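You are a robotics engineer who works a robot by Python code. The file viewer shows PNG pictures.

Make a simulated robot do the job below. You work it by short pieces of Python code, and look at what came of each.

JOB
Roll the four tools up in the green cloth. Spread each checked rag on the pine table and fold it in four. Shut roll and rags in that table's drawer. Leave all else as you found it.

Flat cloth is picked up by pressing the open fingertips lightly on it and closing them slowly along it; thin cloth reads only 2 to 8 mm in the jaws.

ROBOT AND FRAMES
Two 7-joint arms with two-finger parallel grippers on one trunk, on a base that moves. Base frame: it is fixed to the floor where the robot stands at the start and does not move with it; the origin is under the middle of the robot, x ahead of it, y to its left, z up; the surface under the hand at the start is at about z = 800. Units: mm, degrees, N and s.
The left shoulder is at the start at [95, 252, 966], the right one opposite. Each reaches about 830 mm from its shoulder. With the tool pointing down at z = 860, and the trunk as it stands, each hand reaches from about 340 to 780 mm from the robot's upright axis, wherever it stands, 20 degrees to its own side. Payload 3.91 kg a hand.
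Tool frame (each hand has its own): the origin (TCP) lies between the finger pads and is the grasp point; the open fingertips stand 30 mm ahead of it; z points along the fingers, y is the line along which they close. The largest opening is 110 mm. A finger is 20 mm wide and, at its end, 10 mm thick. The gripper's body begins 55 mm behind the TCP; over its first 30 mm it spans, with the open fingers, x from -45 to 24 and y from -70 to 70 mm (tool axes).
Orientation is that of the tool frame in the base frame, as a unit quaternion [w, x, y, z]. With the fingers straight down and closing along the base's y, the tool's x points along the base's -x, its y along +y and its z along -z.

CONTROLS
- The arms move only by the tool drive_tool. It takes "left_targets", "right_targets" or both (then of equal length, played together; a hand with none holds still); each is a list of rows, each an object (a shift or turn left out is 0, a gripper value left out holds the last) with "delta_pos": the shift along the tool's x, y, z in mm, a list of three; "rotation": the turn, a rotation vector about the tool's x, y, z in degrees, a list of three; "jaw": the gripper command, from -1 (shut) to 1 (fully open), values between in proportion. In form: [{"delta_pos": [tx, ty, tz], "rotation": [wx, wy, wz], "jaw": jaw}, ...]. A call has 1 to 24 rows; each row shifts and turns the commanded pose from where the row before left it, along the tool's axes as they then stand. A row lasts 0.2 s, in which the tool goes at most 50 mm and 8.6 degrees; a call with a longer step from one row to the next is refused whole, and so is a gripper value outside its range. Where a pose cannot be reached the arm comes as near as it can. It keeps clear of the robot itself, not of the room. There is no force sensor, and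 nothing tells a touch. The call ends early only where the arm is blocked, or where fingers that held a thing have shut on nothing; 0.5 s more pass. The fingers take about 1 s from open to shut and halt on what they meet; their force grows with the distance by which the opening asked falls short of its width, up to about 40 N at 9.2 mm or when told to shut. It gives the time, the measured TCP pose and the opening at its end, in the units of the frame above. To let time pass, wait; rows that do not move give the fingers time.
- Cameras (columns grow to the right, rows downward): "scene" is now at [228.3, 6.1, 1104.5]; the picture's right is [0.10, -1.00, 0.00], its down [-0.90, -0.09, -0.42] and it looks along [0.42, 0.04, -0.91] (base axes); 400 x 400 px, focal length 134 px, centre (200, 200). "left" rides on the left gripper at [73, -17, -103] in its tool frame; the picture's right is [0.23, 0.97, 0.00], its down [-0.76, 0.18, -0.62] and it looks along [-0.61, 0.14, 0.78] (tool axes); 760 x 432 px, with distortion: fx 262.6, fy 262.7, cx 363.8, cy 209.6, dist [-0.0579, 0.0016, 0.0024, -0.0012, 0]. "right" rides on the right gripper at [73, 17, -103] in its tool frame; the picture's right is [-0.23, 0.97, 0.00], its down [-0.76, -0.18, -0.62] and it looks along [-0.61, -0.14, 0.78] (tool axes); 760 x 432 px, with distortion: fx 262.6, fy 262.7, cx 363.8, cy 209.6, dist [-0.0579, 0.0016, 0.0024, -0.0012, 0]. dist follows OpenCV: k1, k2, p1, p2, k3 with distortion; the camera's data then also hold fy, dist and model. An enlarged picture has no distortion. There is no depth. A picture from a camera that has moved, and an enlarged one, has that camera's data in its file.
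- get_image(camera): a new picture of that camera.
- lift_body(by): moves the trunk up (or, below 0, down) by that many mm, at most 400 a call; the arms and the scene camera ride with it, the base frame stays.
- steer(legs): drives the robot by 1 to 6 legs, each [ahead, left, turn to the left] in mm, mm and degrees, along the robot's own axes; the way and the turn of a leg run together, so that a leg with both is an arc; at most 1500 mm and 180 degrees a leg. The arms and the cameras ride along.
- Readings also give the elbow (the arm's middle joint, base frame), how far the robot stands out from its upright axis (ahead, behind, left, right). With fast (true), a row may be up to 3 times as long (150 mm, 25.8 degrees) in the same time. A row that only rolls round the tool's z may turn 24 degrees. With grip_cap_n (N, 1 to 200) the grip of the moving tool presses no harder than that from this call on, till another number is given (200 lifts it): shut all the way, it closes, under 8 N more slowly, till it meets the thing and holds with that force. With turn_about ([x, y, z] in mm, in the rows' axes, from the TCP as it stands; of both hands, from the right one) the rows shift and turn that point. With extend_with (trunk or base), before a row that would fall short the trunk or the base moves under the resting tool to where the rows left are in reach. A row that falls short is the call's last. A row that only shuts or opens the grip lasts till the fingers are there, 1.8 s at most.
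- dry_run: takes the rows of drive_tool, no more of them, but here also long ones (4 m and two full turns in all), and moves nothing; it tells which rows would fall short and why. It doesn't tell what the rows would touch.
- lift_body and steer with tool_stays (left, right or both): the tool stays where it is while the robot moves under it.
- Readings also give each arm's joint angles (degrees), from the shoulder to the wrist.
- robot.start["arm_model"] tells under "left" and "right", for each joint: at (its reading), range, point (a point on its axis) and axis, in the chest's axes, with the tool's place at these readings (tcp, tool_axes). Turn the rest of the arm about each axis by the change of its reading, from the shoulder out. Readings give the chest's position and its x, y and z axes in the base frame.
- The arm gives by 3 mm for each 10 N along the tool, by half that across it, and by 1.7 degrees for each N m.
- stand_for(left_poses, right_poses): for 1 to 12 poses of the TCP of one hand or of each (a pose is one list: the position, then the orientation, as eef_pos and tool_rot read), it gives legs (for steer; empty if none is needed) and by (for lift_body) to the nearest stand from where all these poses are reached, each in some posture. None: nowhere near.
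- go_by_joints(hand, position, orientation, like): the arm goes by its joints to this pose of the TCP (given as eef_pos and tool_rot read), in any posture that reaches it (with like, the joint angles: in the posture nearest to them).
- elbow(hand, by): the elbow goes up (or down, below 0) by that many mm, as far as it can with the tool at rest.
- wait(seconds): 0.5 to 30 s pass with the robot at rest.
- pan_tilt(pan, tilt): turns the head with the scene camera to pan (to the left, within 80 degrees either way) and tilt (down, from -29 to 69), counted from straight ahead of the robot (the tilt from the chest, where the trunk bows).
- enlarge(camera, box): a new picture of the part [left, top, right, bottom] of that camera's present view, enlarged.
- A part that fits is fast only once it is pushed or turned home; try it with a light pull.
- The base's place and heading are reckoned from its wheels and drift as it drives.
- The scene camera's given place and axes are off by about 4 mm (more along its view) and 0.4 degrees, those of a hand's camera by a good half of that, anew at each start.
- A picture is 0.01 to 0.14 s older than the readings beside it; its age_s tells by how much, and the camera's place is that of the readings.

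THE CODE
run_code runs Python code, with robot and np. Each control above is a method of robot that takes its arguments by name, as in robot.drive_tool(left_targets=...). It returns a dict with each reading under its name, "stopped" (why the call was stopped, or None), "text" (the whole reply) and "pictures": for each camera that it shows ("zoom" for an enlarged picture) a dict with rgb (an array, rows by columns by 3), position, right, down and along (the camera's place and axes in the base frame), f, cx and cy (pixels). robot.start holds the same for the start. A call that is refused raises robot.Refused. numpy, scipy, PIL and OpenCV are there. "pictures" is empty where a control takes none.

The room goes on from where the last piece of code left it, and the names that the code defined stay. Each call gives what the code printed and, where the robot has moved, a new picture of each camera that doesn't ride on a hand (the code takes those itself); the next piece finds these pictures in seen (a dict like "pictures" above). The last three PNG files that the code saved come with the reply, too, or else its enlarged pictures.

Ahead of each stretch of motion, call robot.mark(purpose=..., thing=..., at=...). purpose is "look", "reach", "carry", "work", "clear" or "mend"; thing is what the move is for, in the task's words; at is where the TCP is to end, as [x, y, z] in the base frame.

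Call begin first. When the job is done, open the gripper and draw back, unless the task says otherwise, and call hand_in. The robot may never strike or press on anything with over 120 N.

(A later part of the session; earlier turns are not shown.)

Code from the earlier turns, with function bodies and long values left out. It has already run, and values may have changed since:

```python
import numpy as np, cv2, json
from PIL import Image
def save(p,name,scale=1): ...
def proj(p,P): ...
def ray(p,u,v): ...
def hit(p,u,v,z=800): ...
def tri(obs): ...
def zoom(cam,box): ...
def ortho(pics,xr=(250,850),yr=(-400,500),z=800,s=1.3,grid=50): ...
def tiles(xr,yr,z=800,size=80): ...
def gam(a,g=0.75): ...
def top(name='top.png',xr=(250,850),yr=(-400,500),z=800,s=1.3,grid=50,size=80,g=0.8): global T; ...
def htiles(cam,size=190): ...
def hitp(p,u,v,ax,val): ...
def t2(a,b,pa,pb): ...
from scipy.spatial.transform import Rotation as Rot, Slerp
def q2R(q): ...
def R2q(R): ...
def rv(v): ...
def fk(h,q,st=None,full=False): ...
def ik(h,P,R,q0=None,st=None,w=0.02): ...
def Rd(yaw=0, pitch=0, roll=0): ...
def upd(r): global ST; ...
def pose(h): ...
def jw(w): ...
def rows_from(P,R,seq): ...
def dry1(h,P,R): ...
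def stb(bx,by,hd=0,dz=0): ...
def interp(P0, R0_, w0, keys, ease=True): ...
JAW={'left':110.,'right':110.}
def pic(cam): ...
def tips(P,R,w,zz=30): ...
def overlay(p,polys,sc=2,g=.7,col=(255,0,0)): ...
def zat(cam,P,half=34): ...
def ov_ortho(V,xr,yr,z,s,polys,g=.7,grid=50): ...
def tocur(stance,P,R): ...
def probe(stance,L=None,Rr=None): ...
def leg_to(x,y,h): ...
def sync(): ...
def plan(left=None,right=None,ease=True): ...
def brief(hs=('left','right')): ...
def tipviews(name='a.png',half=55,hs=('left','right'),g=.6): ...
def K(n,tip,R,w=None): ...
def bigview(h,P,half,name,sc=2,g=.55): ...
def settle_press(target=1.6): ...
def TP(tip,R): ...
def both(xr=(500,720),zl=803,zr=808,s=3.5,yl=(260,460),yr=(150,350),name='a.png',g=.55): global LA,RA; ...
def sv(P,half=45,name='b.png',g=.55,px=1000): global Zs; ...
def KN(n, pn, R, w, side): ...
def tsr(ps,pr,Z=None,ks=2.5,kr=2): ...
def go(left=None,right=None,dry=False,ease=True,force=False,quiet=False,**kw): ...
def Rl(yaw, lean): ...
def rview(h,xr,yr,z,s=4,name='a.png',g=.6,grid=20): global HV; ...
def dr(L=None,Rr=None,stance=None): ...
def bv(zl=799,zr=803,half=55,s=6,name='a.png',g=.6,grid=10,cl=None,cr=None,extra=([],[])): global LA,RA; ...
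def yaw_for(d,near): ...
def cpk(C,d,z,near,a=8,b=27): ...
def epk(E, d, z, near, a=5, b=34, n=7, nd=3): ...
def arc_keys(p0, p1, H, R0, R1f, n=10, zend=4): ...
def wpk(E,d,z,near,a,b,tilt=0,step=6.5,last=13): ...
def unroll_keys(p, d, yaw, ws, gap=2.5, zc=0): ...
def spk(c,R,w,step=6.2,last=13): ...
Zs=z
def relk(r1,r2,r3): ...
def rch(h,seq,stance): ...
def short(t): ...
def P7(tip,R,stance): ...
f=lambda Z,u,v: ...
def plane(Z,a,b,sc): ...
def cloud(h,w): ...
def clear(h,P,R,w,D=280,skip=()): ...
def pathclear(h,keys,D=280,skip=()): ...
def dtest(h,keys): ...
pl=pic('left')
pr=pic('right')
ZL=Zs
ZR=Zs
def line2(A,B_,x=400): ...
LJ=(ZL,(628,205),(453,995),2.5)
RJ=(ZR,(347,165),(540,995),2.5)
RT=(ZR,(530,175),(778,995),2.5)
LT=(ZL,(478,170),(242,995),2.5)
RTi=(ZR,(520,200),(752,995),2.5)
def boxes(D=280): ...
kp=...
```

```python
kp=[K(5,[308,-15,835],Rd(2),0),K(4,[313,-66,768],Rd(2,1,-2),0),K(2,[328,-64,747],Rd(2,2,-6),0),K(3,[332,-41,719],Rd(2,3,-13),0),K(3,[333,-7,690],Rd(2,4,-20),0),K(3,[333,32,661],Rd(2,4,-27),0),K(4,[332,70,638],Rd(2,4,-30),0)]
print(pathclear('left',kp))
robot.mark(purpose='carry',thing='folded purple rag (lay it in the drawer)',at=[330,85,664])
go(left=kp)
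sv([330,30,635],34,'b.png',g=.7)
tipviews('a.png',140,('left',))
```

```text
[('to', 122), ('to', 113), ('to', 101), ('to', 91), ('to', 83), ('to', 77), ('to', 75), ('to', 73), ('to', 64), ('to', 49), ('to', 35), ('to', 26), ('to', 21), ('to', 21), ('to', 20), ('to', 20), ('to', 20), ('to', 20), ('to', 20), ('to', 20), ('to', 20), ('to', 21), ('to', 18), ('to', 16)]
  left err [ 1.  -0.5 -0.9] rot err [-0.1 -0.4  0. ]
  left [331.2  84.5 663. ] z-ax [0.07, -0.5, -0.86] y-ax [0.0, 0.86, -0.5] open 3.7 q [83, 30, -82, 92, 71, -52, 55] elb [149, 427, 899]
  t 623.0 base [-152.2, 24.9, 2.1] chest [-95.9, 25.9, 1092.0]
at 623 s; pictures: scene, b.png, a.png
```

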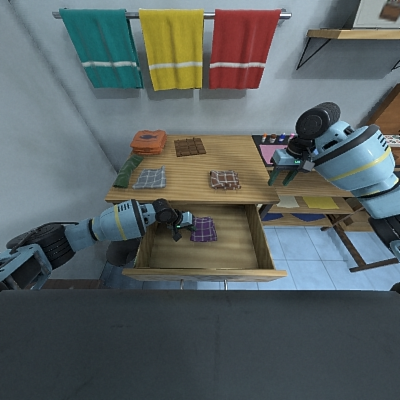

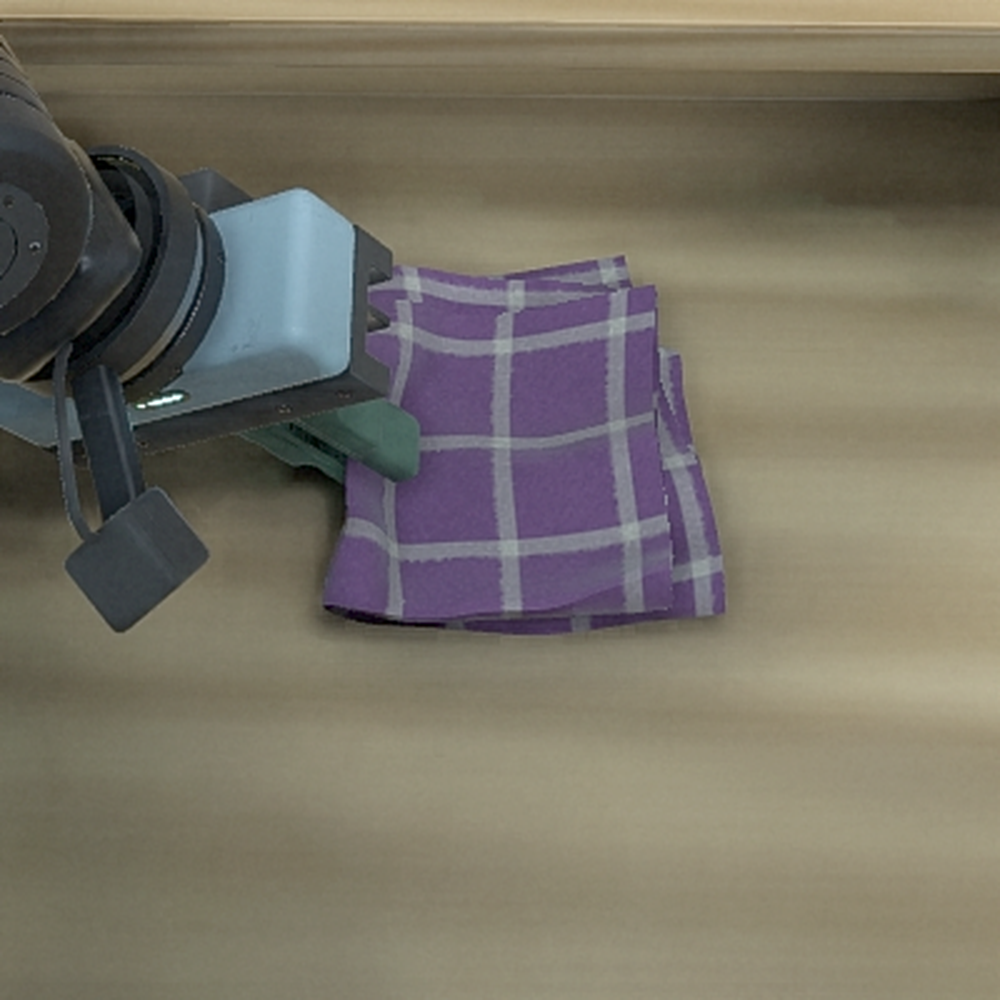

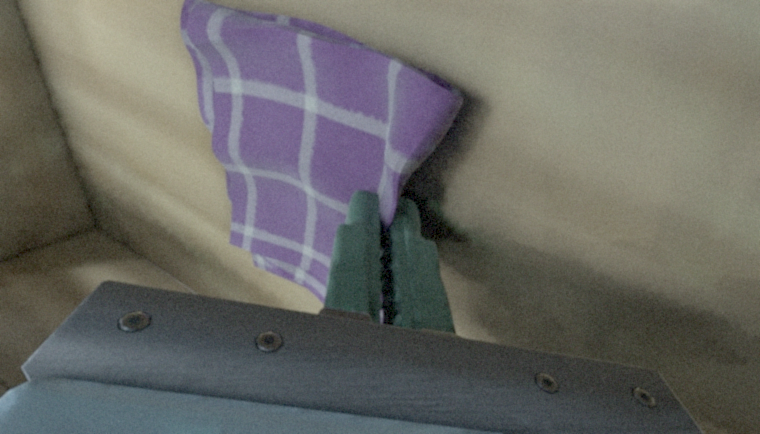

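```python
Zp=Zs; zl=bigview('left',[320,10,630],100,'a.png',sc=2)
for nm,uv in dict(nr=(725,612),fr=(625,257),top_nr=(670,608),nl=(325,606)).items(): print(nm,hit(Zp,uv[0]/2.5,uv[1]/2.5,630))
R=Rd(2,4,-30); JAW['left']=3.9
pn=np.array([332,70,638])+R[:,1]*2; s=(0,-1,0)
kl=[KN(1,pn,R,13,s),KN(1,pn+[0,1,0],R,20,s),KN(1,pn+[0,4,0],Rd(2,4,-29),25,s),KN(2,pn+[-1,20,4],Rd(2,4,-25),26,s),KN(2,pn+[-3,36,24],Rd(2,4,-19),26,s),
    K(4,[315,135,760],Rd(-20,2,-6),32),K(4,[345,210,850],Rd(-53),40),K(5,[462,275,850],Rd(-88),46)]
kr=[K(8,pose('right')[0]-[0,0,30],Rd(2),46),K(6,[490,-110,880],Rd(1),46),K(6,[521,-18,856],Rd(0),46)]
print(dtest('left',kl),dtest('right',kr)); print(pathclear('left',kl))
```

```text
nr [297.7 -39.9 630. ]
fr [427.9  -9.1 630. ]
top_nr [298.4 -22.4 630. ]
nl [294.6  87.8 630. ]
OK OK
[('to', 17), ('to', 18), ('to', 20), ('to', 21), ('to', 21), ('to', 22), ('to', 22), ('to', 17), ('to', 14), ('to', 17), ('to', 42), ('to', 48), ('to', 42), ('to', 48), ('to', 51), ('to', 50), ('to', 50), ('to', 50), ('to', 50), ('to', 50)]
at 623 s; pictures: scene, a.png
```

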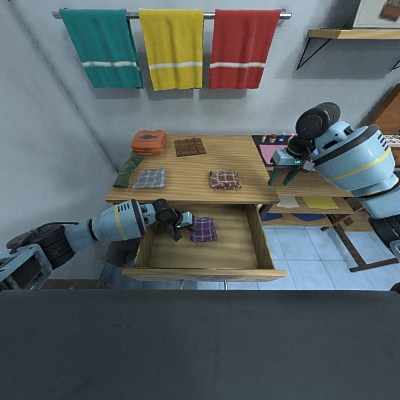

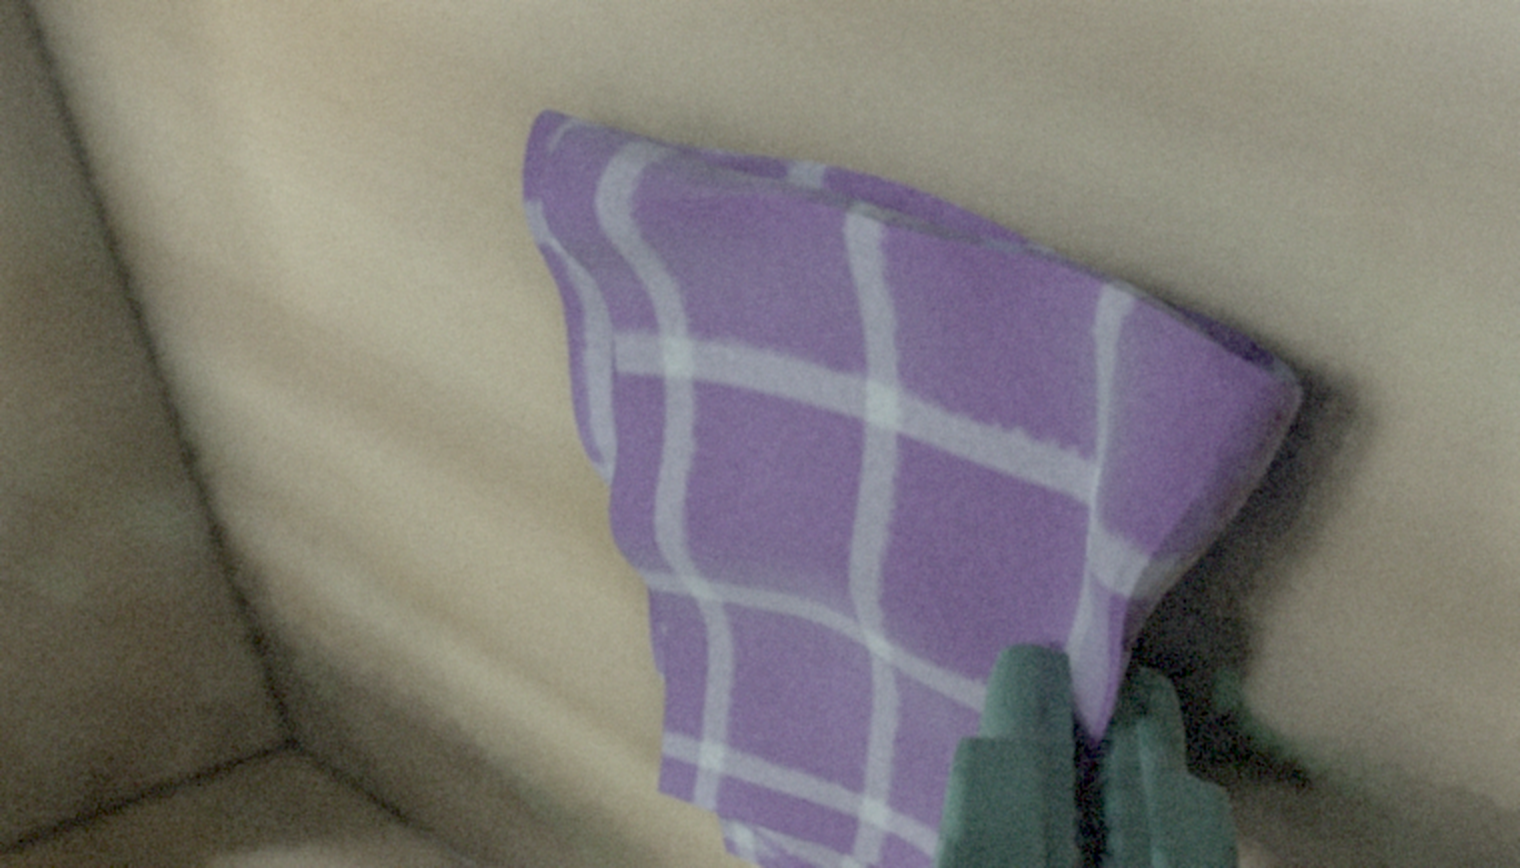

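```python
print('corner',tri([(zl,290/2,743/2),f(ZR,345,158)]))
for a,b in (((882,403),(508,547)),((677,357),(628,533)),((875,812),(503,346)),((712,757),(618,325))): print(tri([(zl,a[0]/2,a[1]/2),f(Zp,*b)]))
robot.mark(purpose='clear',thing='folded purple rag',at=[315,140,790])
go(left=kl[:6],quiet=True)
robot.mark(purpose='reach',thing='folded grey rag and folded brown rag',at=[462,275,880])
go(left=kl[6:],right=[K(5,[490,-110,880],Rd(1),46),K(4,[521,-18,856],Rd(0),46)])
sv([330,30,635],34,'b.png',g=.7)
rview('left',(400,620),(170,390),808,s=4,name='a.png',grid=10)
rview('right',(440,610),(-150,50),815,s=4.5,name='c.png',grid=10)
```

```text
corner (array([ 501.6, -204. ,  624.2]), [6.831920288222861, 6.83192028822272])
(array([305.8,  30. , 639.9]), [6.163307462803339, 6.163307462803464])
(array([312.8,  -8.6, 639. ]), [5.853000622035615, 5.853000622035678])
(array([386.5,  30.8, 625.8]), [5.962547196380507, 5.962547196380547])
(array([393.5,  -8.9, 630.2]), [6.224736511947429, 6.2247365119477145])
  left err [-0.3  0.6 -1.1] rot err [-0.2 -0.2 -0.1]
  left err [-0.4  0.5 -1.6] rot err [-0.3 -0.2  0.1]
  right err [-1.3 -0.5 -1.6] rot err [0.3 0.2 0.3]
  left [461.6 275.5 878.4] z-ax [0.0, -0.01, -1.0] y-ax [1.0, 0.04, 0.0] open 46.9 q [117, 33, -85, 73, 86, -91, -50] elb [202, 444, 1061]
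  right [519.7 -18.5 884.4] z-ax [-0.0, 0.01, -1.0] y-ax [-0.01, 1.0, 0.01] open 45.6 q [115, 0, -72, 38, 72, -96, 38] elb [261, -185, 1053]
  t 628.0 base [-152.2, 24.9, 2.1] chest [-95.9, 25.9, 1091.4]
at 628 s; pictures: scene, b.png, a.png, c.png
```

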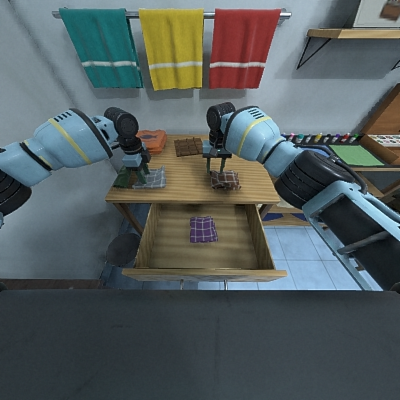

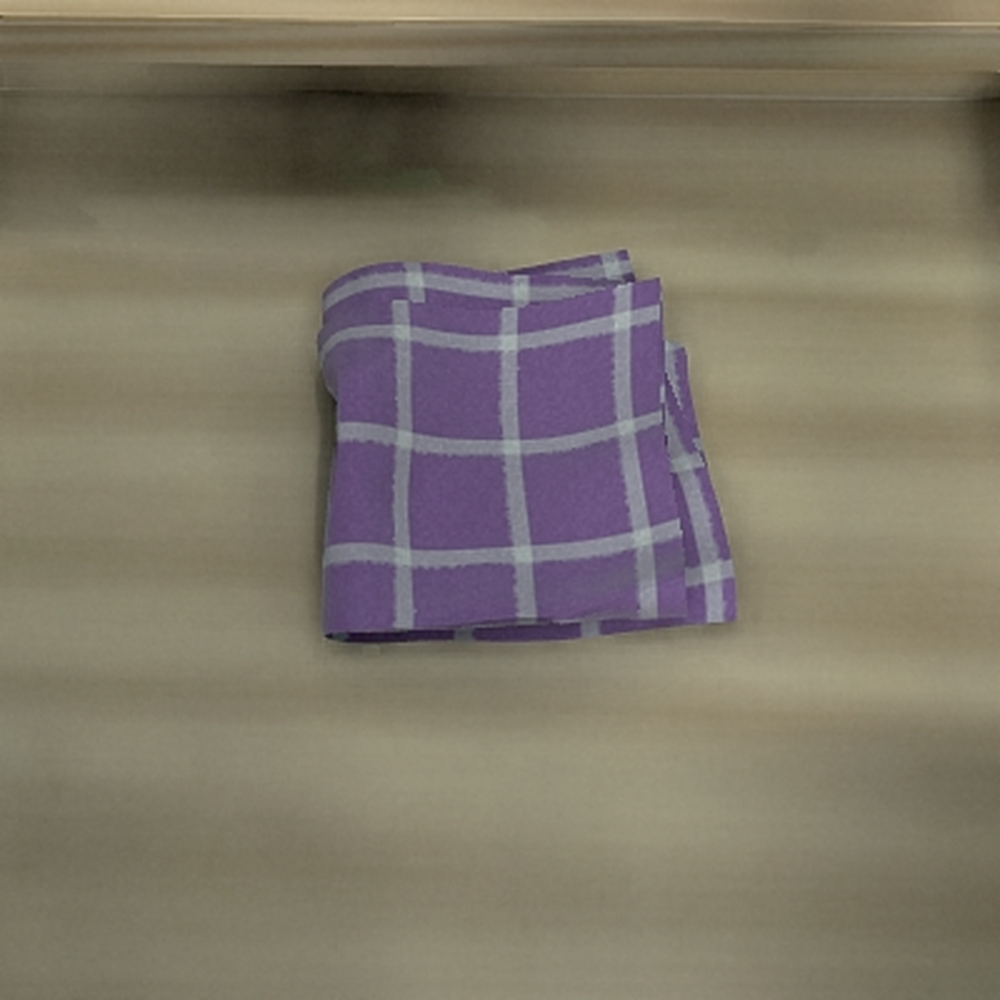

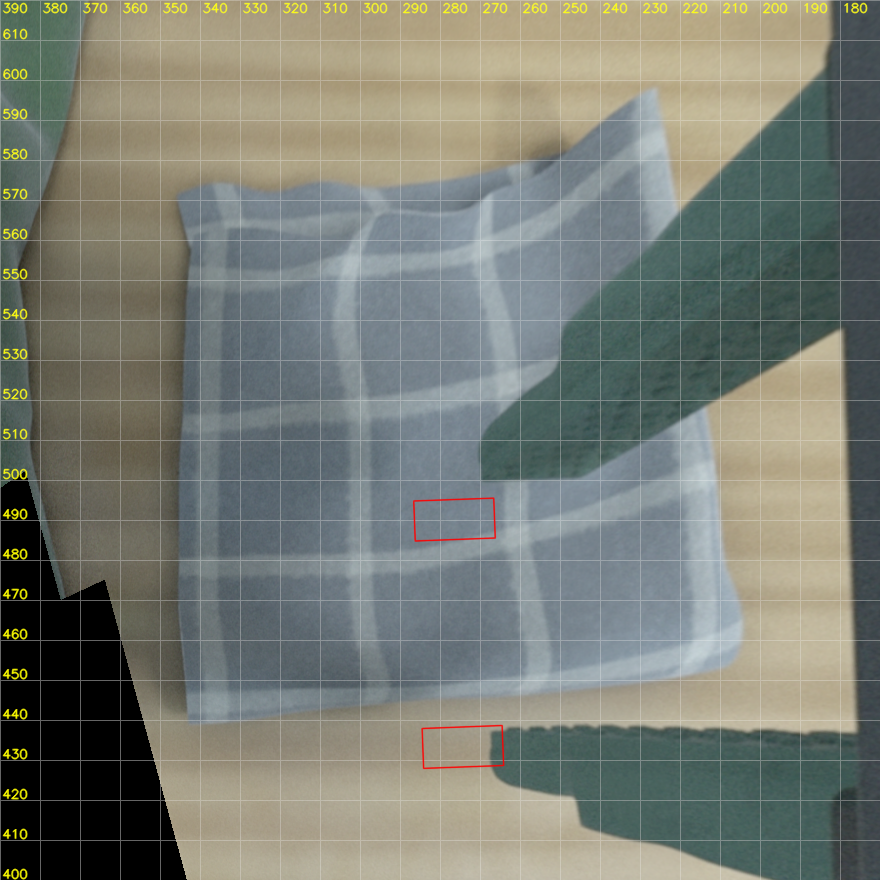

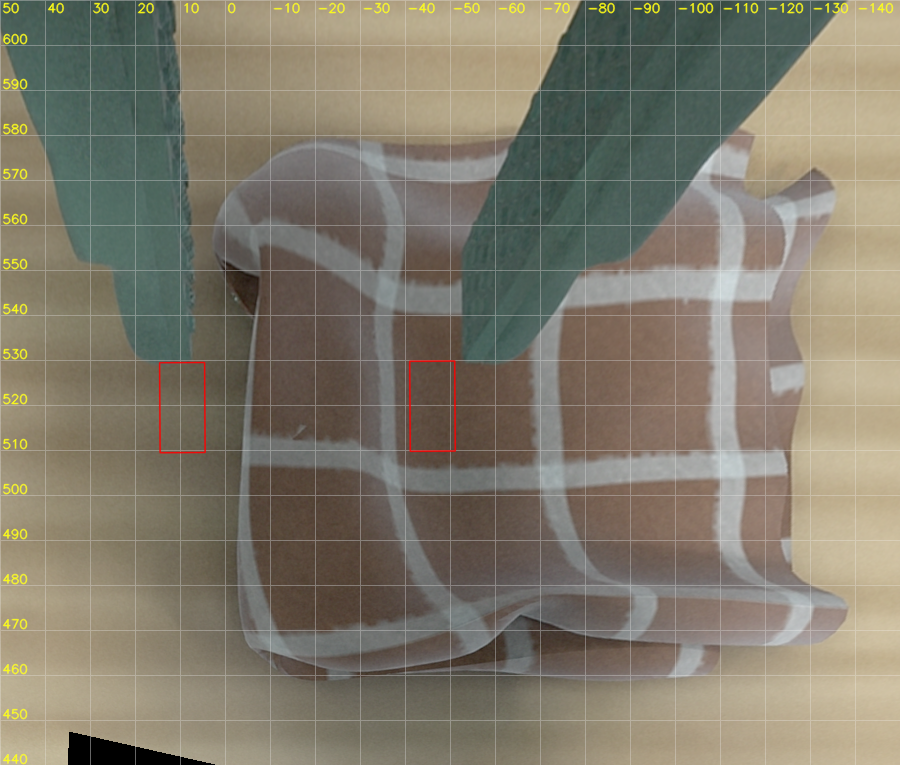

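```python
dg=np.array([-0.995,-0.099,0]); Rg=Rot.from_rotvec(np.cross([0,0,1],dg)*np.radians(2.5)).as_matrix()@Rd(-84.3)
print('grey fingers z',[t.mean(0) for t in tips(np.zeros(3),Rg,46)])
db=np.array([0.052,0.999,0]); Rb=Rd(-3)
pg=np.array([446,277,800.0])+dg*9; pb=np.array([518,-5,806.0])+db*10
robot.mark(purpose='reach',thing='folded grey rag and folded brown rag',at=[460,278,831])
go(left=[KN(3,pg+[0,0,12],Rg,46,-dg),KN(3,pg,Rg,46,-dg)],right=[KN(3,pb+[0,0,14],Rb,46,-db),KN(3,pb,Rb,46,-db)])
tipviews('a.png',75)
```

```text
grey fingers z [array([-26.5,  -2.6, -31.2]), array([ 29.1,   2.9, -28.8])]
  left err [-0.6  0.7 -1.5] rot err [-0.3 -0.3  0.1]
  right err [-1.  -0.4  1.1] rot err [-0.1  0.1  0. ]
  left [458.  279.  829.5] z-ax [0.05, -0.0, -1.0] y-ax [0.99, 0.1, 0.05] open 46.9 q [112, 34, -86, 76, 81, -85, -44] elb [194, 452, 1037]
  right [516.3 -18.4 837.1] z-ax [-0.0, -0.0, -1.0] y-ax [0.05, 1.0, -0.0] open 45.6 q [110, 0, -73, 38, 70, -92, 41] elb [258, -186, 1027]
  t 629.5 base [-152.2, 24.9, 2.1] chest [-96.3, 26.0, 1091.5]
at 630 s; pictures: scene, a.png
```

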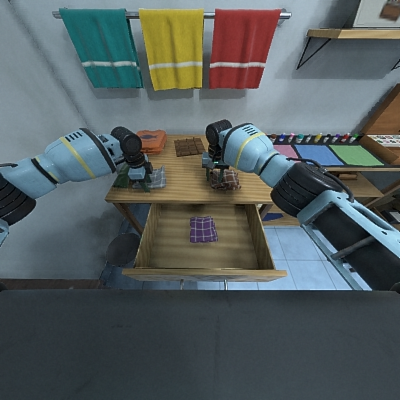

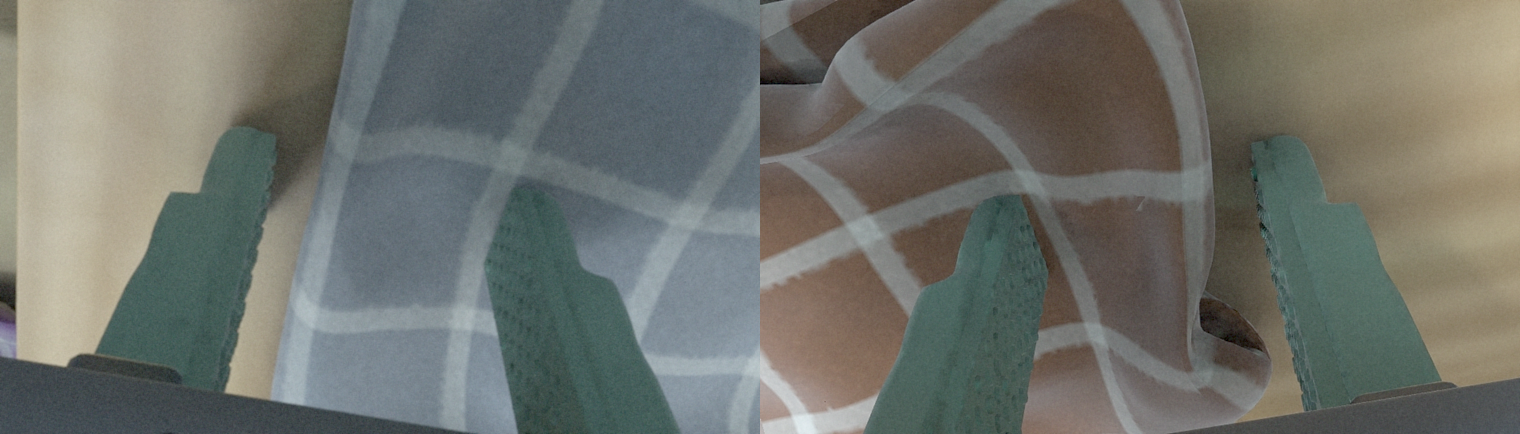

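```python
pg[2]=797.2
go(left=[KN(1,pg,Rg,46,-dg)],ease=False)
tipviews('a.png',75)
```

```text
left err [-0.5  0.5  0.5] rot err [-0.3 -0.3  0.1]
  left [458.1 278.8 828.7] z-ax [0.05, -0.0, -1.0] y-ax [0.99, 0.1, 0.05] open 46.9 q [112, 34, -86, 76, 81, -85, -44] elb [194, 452, 1036]
  t 630.0 base [-152.2, 25.0, 2.1] chest [-96.4, 25.9, 1091.5]
at 630 s; pictures: scene, a.png
```

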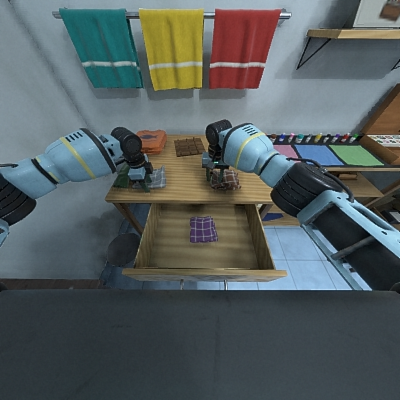

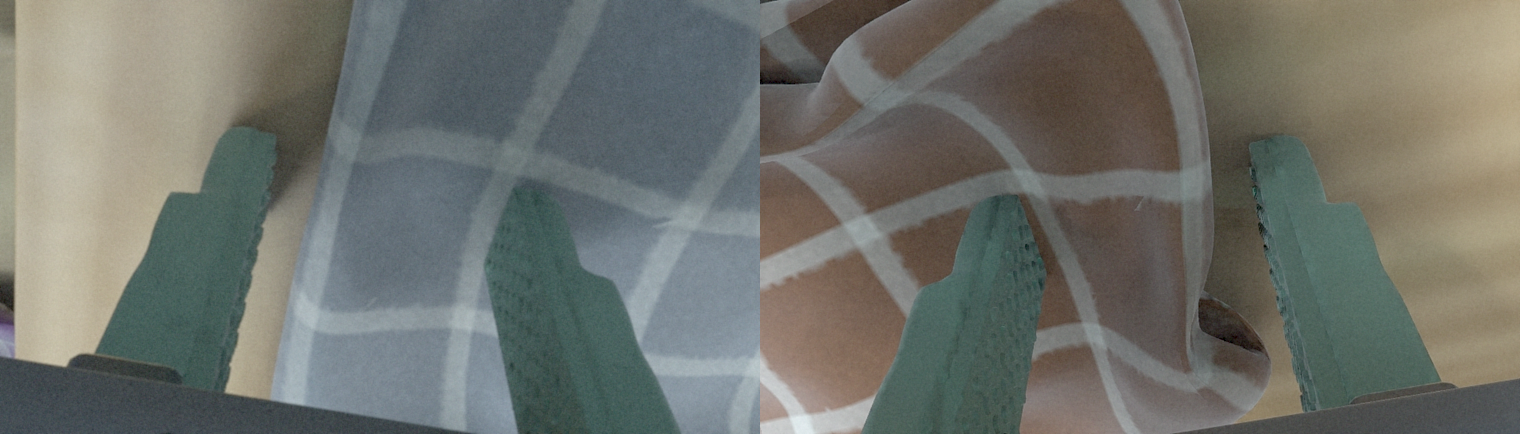

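```python
robot.mark(purpose='work',thing='folded grey rag and folded brown rag (pinch the folds)',at=[464,279,833])
ws=(39.5,33,26.5,20,13.5)
kl=[KN(1,pg-dg*a+[0,0,.25*(i+1)],Rg,x,-dg) for i,(a,x) in enumerate(zip((5,10,14,18,21.5),ws))]
p2=pg-dg*25+[0,0,1.7]
kl+=[KN(1,p2,Rg,0,-dg),KN(1,p2+[0,0,.9],Rg,0,-dg),KN(1,p2+[0,0,2],Rg,0,-dg),KN(1,p2+[0,0,3.5],Rg,0,-dg)]
kr=[KN(1,pb-db*a,Rb,x,-db) for a,x in zip((2,4,6,8,10),ws)]
p3=pb-db*12
kr+=[KN(1,p3+[0,0,.2],Rb,0,-db),KN(1,p3+[0,0,1.1],Rb,0,-db),KN(1,p3+[0,0,2.3],Rb,0,-db),KN(1,p3+[0,0,3.8],Rb,0,-db)]
go(left=kl,right=kr,ease=False,grip_cap_n=22)
tipviews('a.png',90)
sv([500,275,805],26,'b.png'); sv([520,-50,805],26,'c.png')
```

```text
left err [-0.9  0.3 -0.8] rot err [-0.4 -0.2  0.1]
  right err [-1.4 -1.2  2.4] rot err [0.  0.2 0.1]
  left [461.2 278.9 831.6] z-ax [0.05, -0.0, -1.0] y-ax [0.99, 0.1, 0.05] open 3.4 q [112, 34, -85, 75, 81, -86, -45] elb [196, 449, 1037]
  right [516.4  -9.7 842.2] z-ax [-0.0, 0.0, -1.0] y-ax [0.05, 1.0, -0.0] open 4.4 q [111, -2, -72, 36, 70, -92, 40] elb [257, -175, 1031]
  t 632.4 base [-152.2, 24.9, 2.1] chest [-96.8, 25.8, 1091.3]
at 632 s; pictures: scene, a.png, b.png, c.png
```

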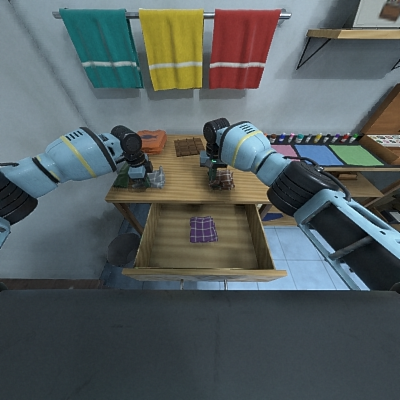

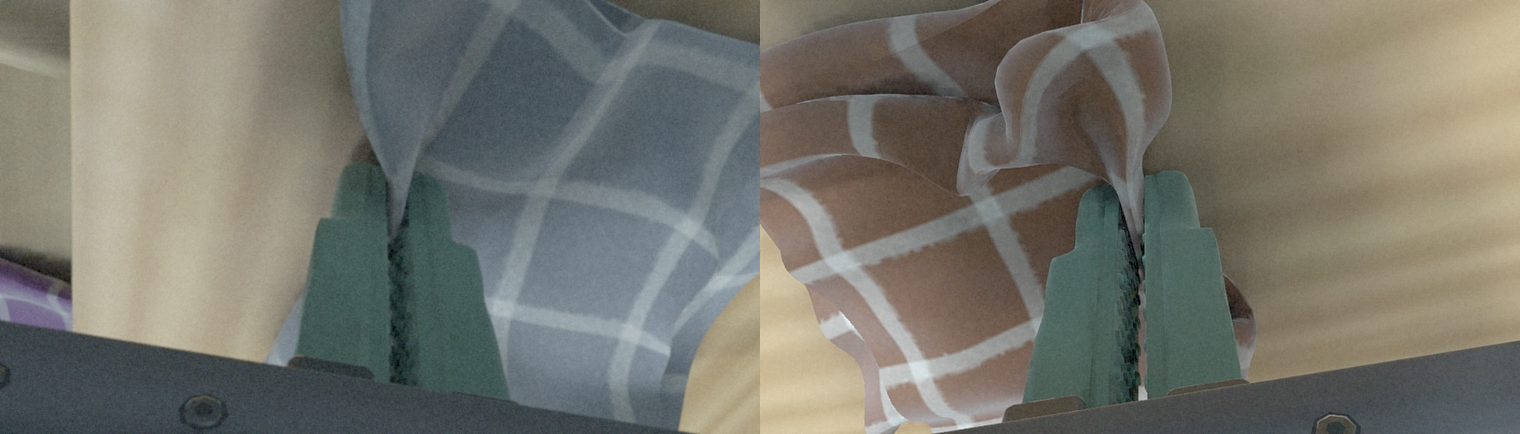

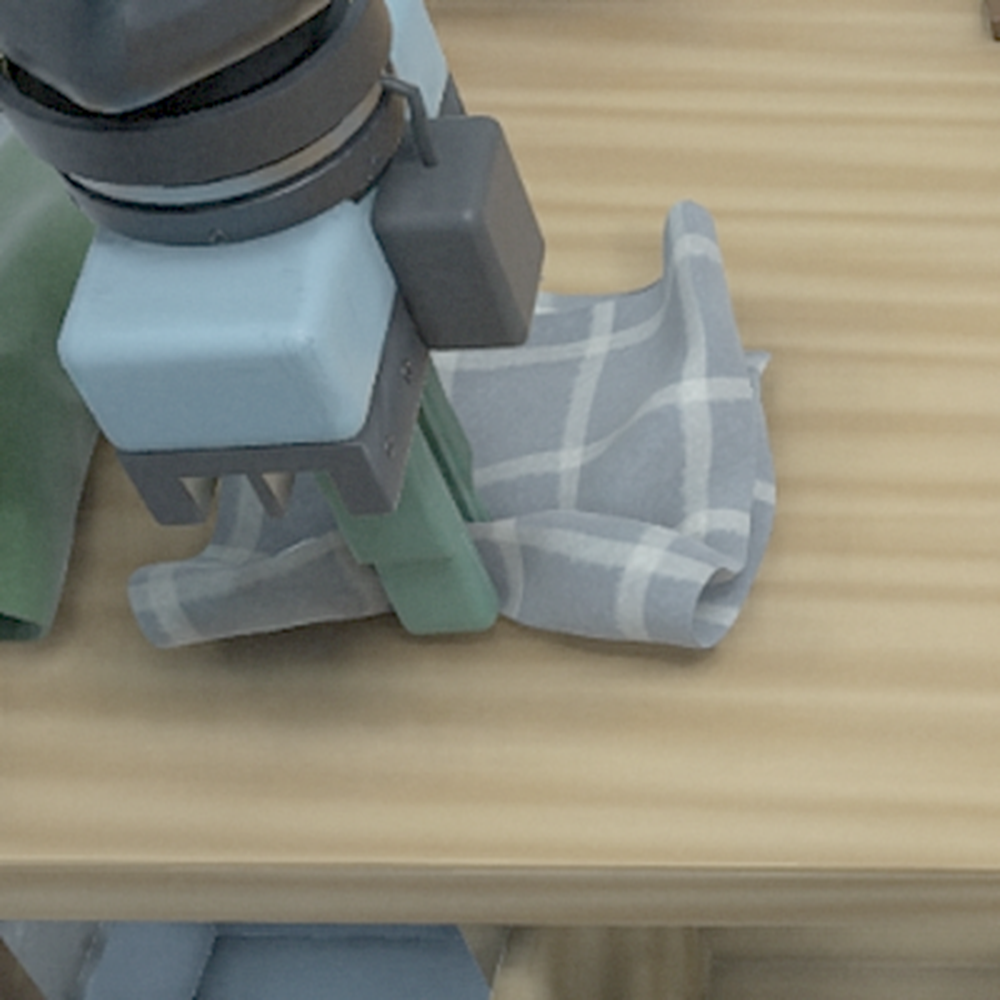

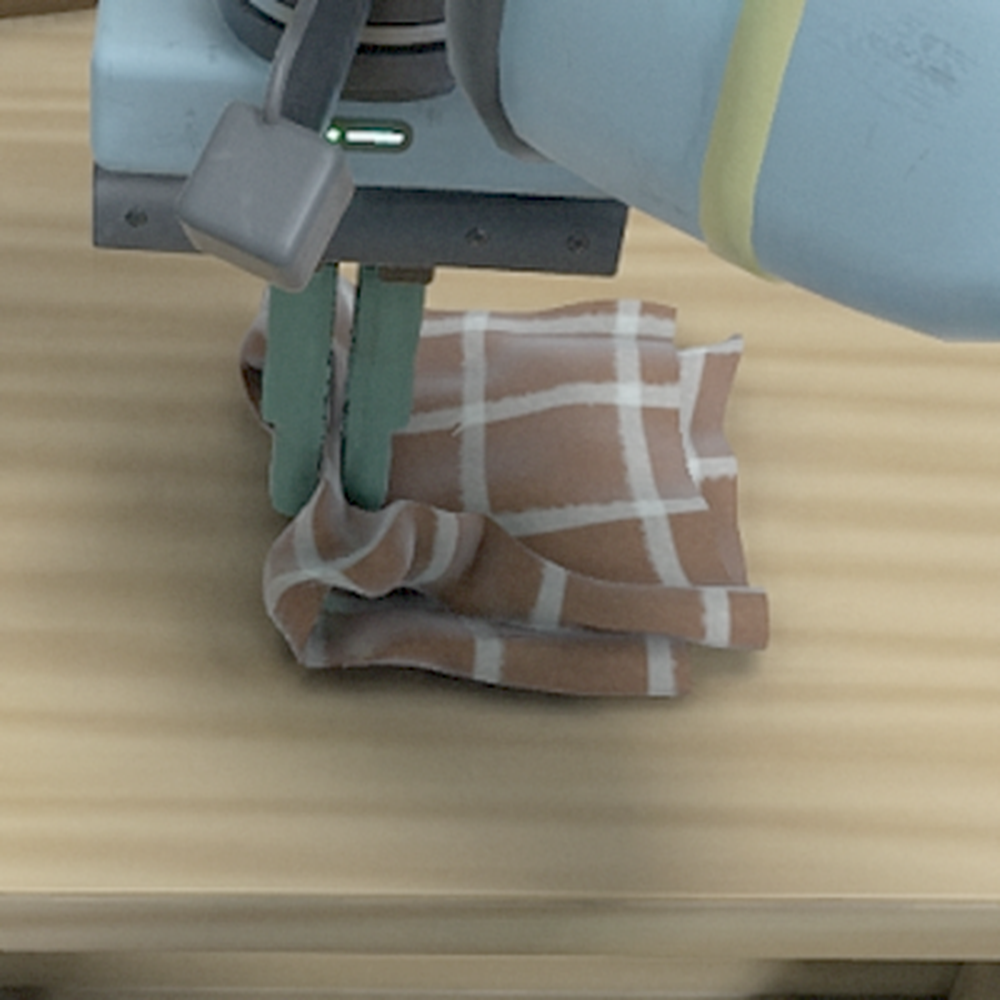

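```python
robot.mark(purpose='carry',thing='folded grey rag and folded brown rag (into the drawer)',at=[310,235,940])
kl=[K(4,[472,279,860],Rd(-84),0),K(4,[480,275,935],Rd(-75),0),K(5,[400,255,945],Rd(-40),0),K(6,[305,232,915],Rd(2),0)]
kr=[K(4,[514,-22,868],Rd(-3),0),K(4,[495,-55,938],Rd(-2),0),K(5,[405,-130,948],Rd(0),0),K(6,[315,-185,915],Rd(2),0)]
go(left=kl,right=kr)
sv([305,232,860],34,'b.png'); Zg=Zs; sv([315,-185,860],34,'c.png'); Zb=Zs
tipviews('a.png',140)
```

```text
left err [ 0.   1.1 -1.7] rot err [-0.3  0.1 -0.1]
  right err [ 0.  -0.7  0. ] rot err [0.2 0.7 0.2]
  left [305.  233.1 943.3] z-ax [-0.0, -0.01, -1.0] y-ax [-0.03, 1.0, -0.01] open 3.4 q [120, 45, -80, 114, 94, -98, 69] elb [160, 502, 1085]
  right [ 315.  -185.7  945. ] z-ax [-0.01, 0.0, -1.0] y-ax [-0.04, 1.0, 0.0] open 4.1 q [117, 50, -76, 116, 93, -101, 66] elb [175, -453, 1073]
  t 636.7 base [-152.2, 25.0, 2.1] chest [-96.1, 26.0, 1092.6]
at 638 s; pictures: scene, b.png, c.png, a.png
```

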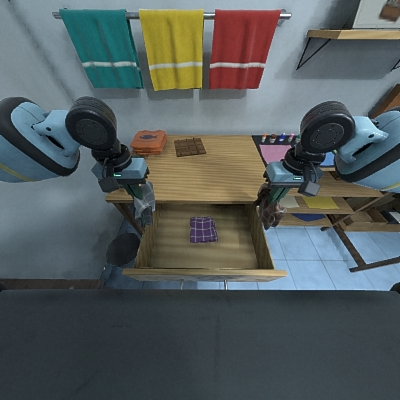

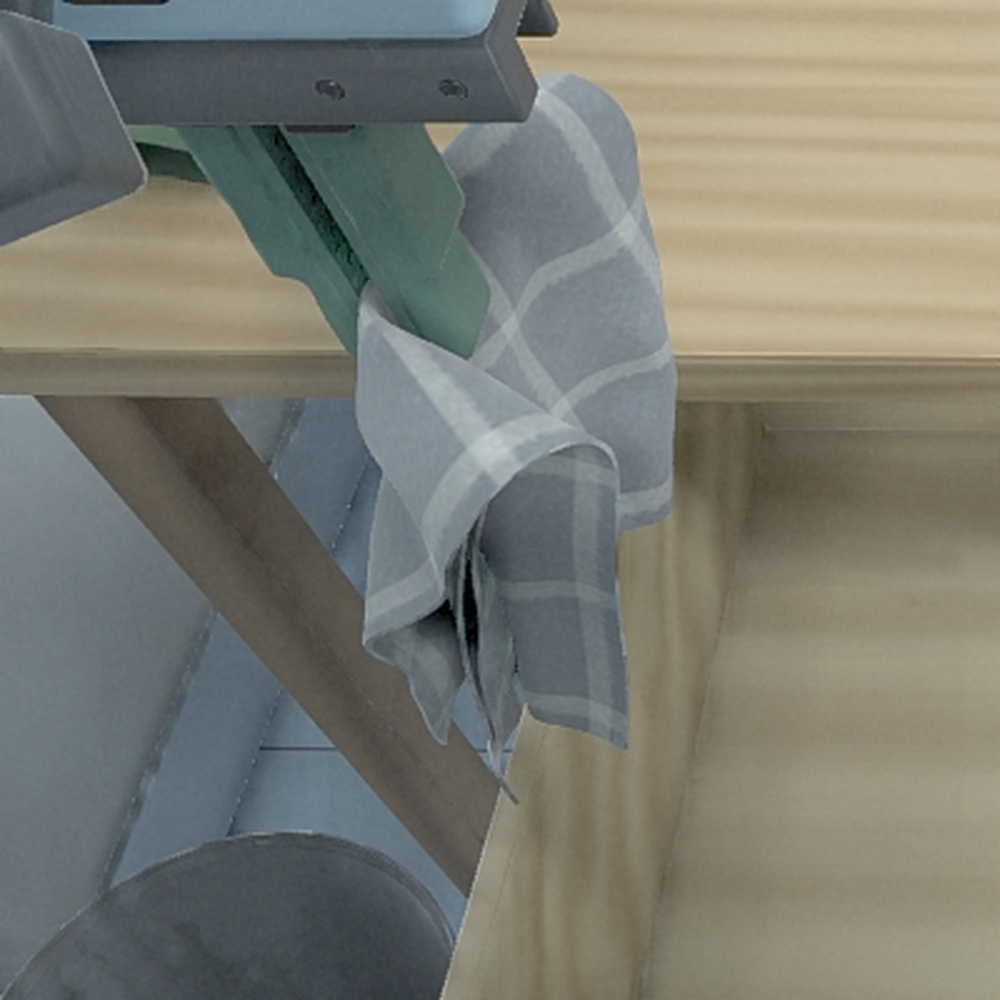

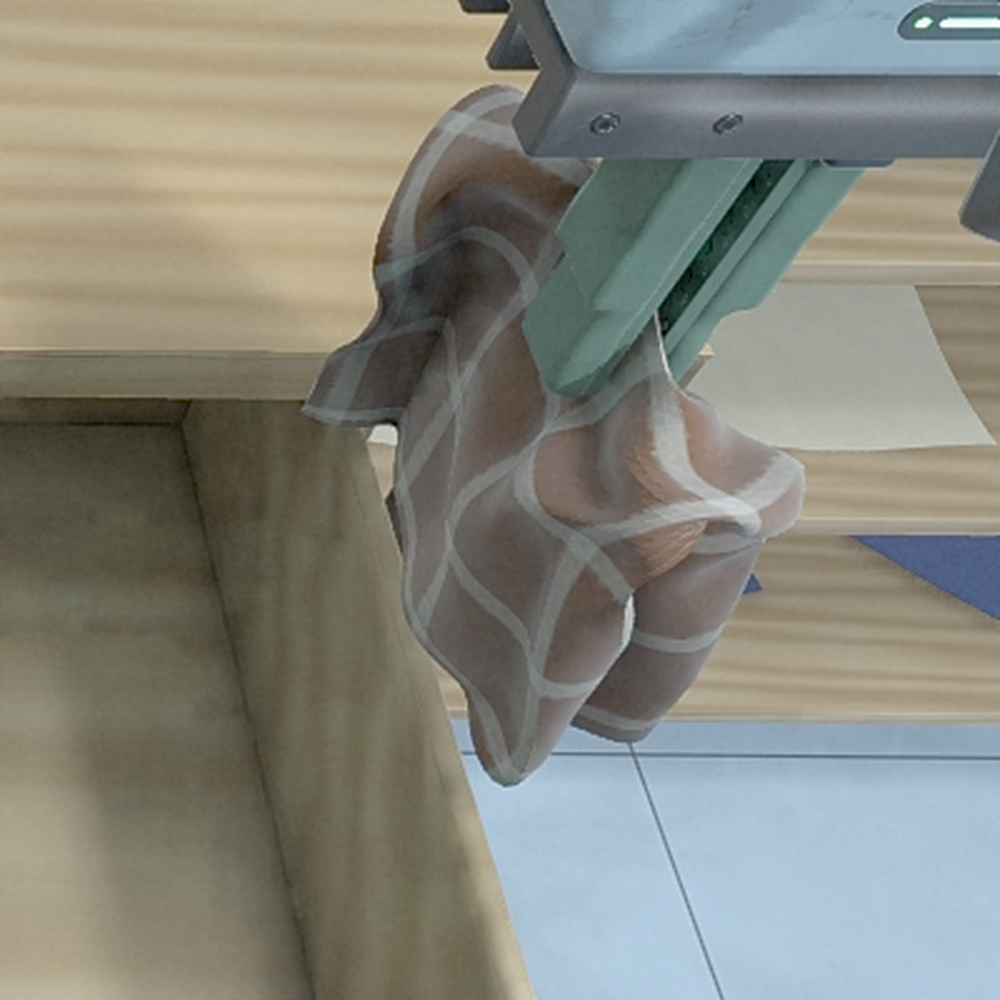

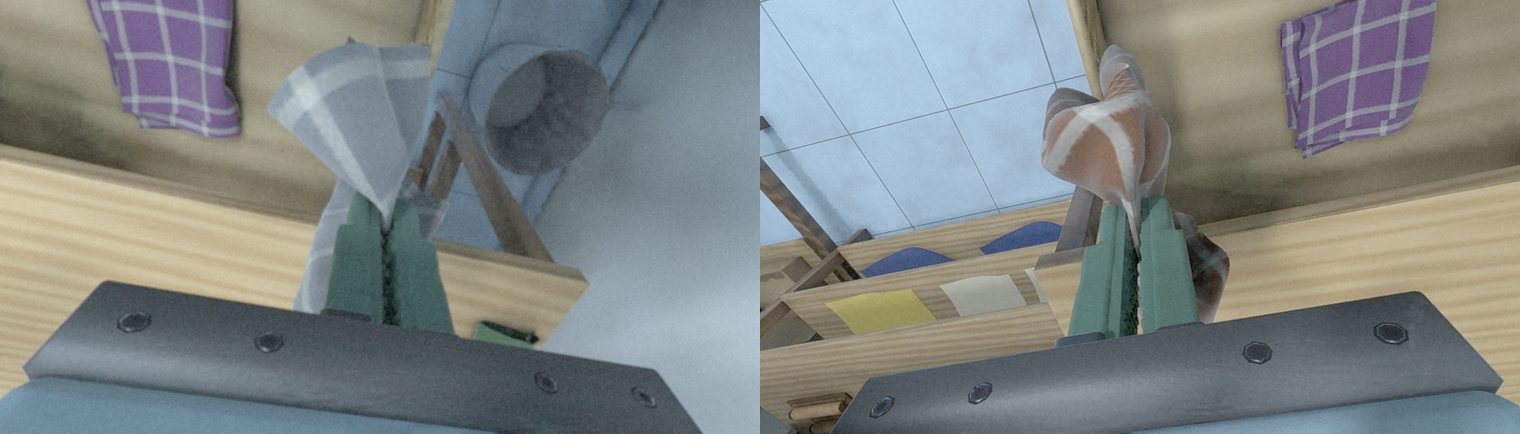

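```python
kg=[K(3,[305,214,850],Rd(2),0),K(4,[308,237,778],Rd(2,1,1),0),K(2,[326,240,752],Rd(2,2,4),0),K(3,[333,205,731],Rd(2,3,11),0),K(3,[334,172,699],Rd(2,4,19),0),K(3,[334,138,666],Rd(2,4,26),0),K(4,[333,107,640],Rd(2,4,30),0)]
print(dtest('left',kg)); print(pathclear('left',kg))
zl=bigview('left',[290,232,860],120,'a.png',sc=2)
for z in (790,800,815): print(z,[np.round(hit(Zg,u/2.5,v/2.5,z)).tolist() for u,v in ((627,747),(515,800),(443,742),(668,520))],[np.round(hit(Zb,u/2.5,v/2.5,z)).tolist() for u,v in ((510,783),(640,740),(305,410))])
```

```text
OK
[('to', 125), ('to', 104), ('to', 87), ('to', 78), ('wl', 67), ('wl', 47), ('wl', 31), ('wl', 17), ('wl', 7), ('wl', 11), ('to', 19), ('to', 13), ('to', 13), ('to', 13), ('to', 14), ('to', 16), ('to', 17), ('to', 19), ('to', 20), ('to', 22), ('to', 23), ('to', 21)]
790 [[278.0, 217.0, 790.0], [263.0, 241.0, 790.0], [278.0, 263.0, 790.0], [346.0, 223.0, 790.0]] [[281.0, -203.0, 790.0], [294.0, -239.0, 790.0], [394.0, -175.0, 790.0]]
800 [[273.0, 213.0, 800.0], [258.0, 236.0, 800.0], [273.0, 258.0, 800.0], [340.0, 219.0, 800.0]] [[276.0, -198.0, 800.0], [289.0, -233.0, 800.0], [387.0, -171.0, 800.0]]
815 [[266.0, 206.0, 815.0], [251.0, 229.0, 815.0], [265.0, 251.0, 815.0], [330.0, 212.0, 815.0]] [[268.0, -190.0, 815.0], [281.0, -224.0, 815.0], [376.0, -164.0, 815.0]]
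at 638 s; pictures: scene, a.png
```

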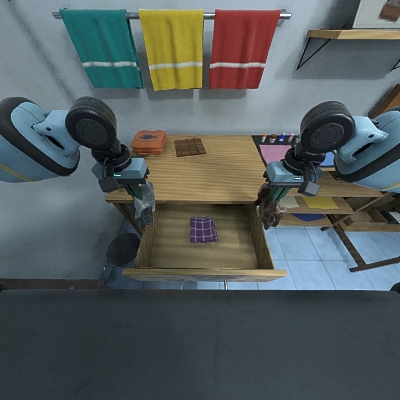

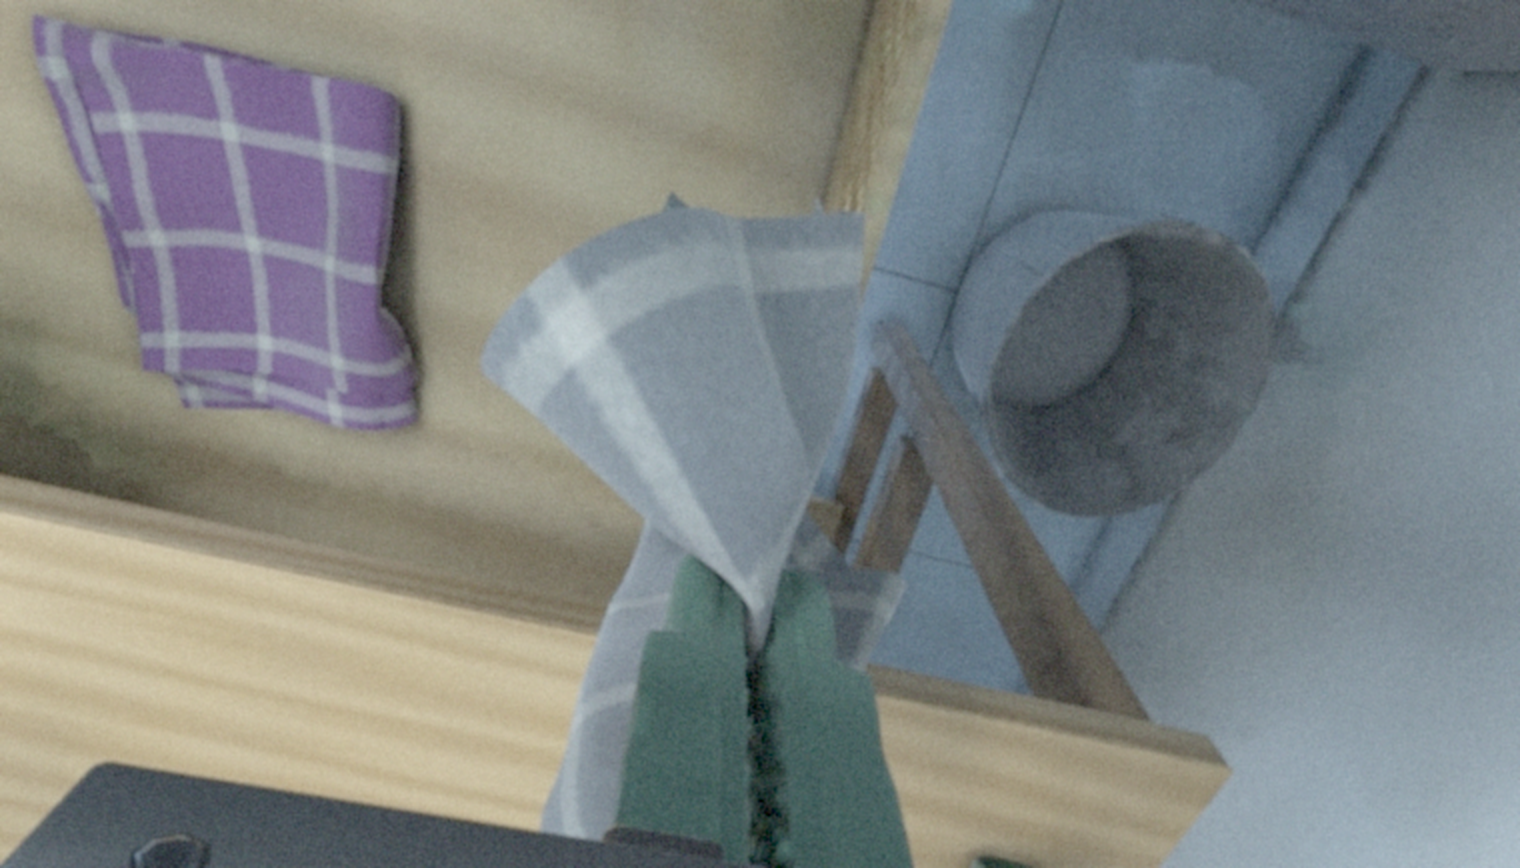

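```python
print(tri([(zl,672/2,195/2),f(Zg,627,747)]),tri([(zl,820/2,200/2),f(Zg,443,742)]))
kg=[K(3,[305,212,850],Rd(2),0),K(4,[308,233,778],Rd(2,1,1),0),K(2,[324,235,750],Rd(2,2,4),0),K(3,[331,200,728],Rd(2,3,11),0),K(3,[333,168,697],Rd(2,4,19),0),K(3,[334,135,665],Rd(2,4,26),0),K(4,[333,106,640],Rd(2,4,30),0)]
robot.mark(purpose='carry',thing='folded grey rag (lay it in the drawer)',at=[331,91,666])
go(left=kg)
sv([330,150,635],34,'b.png',g=.7); Zg=Zs
zl=bigview('left',[320,170,630],130,'a.png',sc=2)
```

```text
(array([257. , 202.5, 828.6]), [2.645637500631635, 2.645637500631721]) (array([246.5, 232. , 852.7]), [0.7341080485789072, 0.7341080485787711])
  left err [ 0.8 -0.2 -1.1] rot err [-0.5 -0.1 -0. ]
  left [332.   90.8 664.8] z-ax [0.06, 0.49, -0.87] y-ax [-0.07, 0.87, 0.49] open 3.4 q [98, 0, -105, 71, 61, -97, 79] elb [217, 264, 946]
  t 642.6 base [-152.2, 24.9, 2.1] chest [-96.2, 25.9, 1092.3]
at 643 s; pictures: scene, b.png, a.png
```

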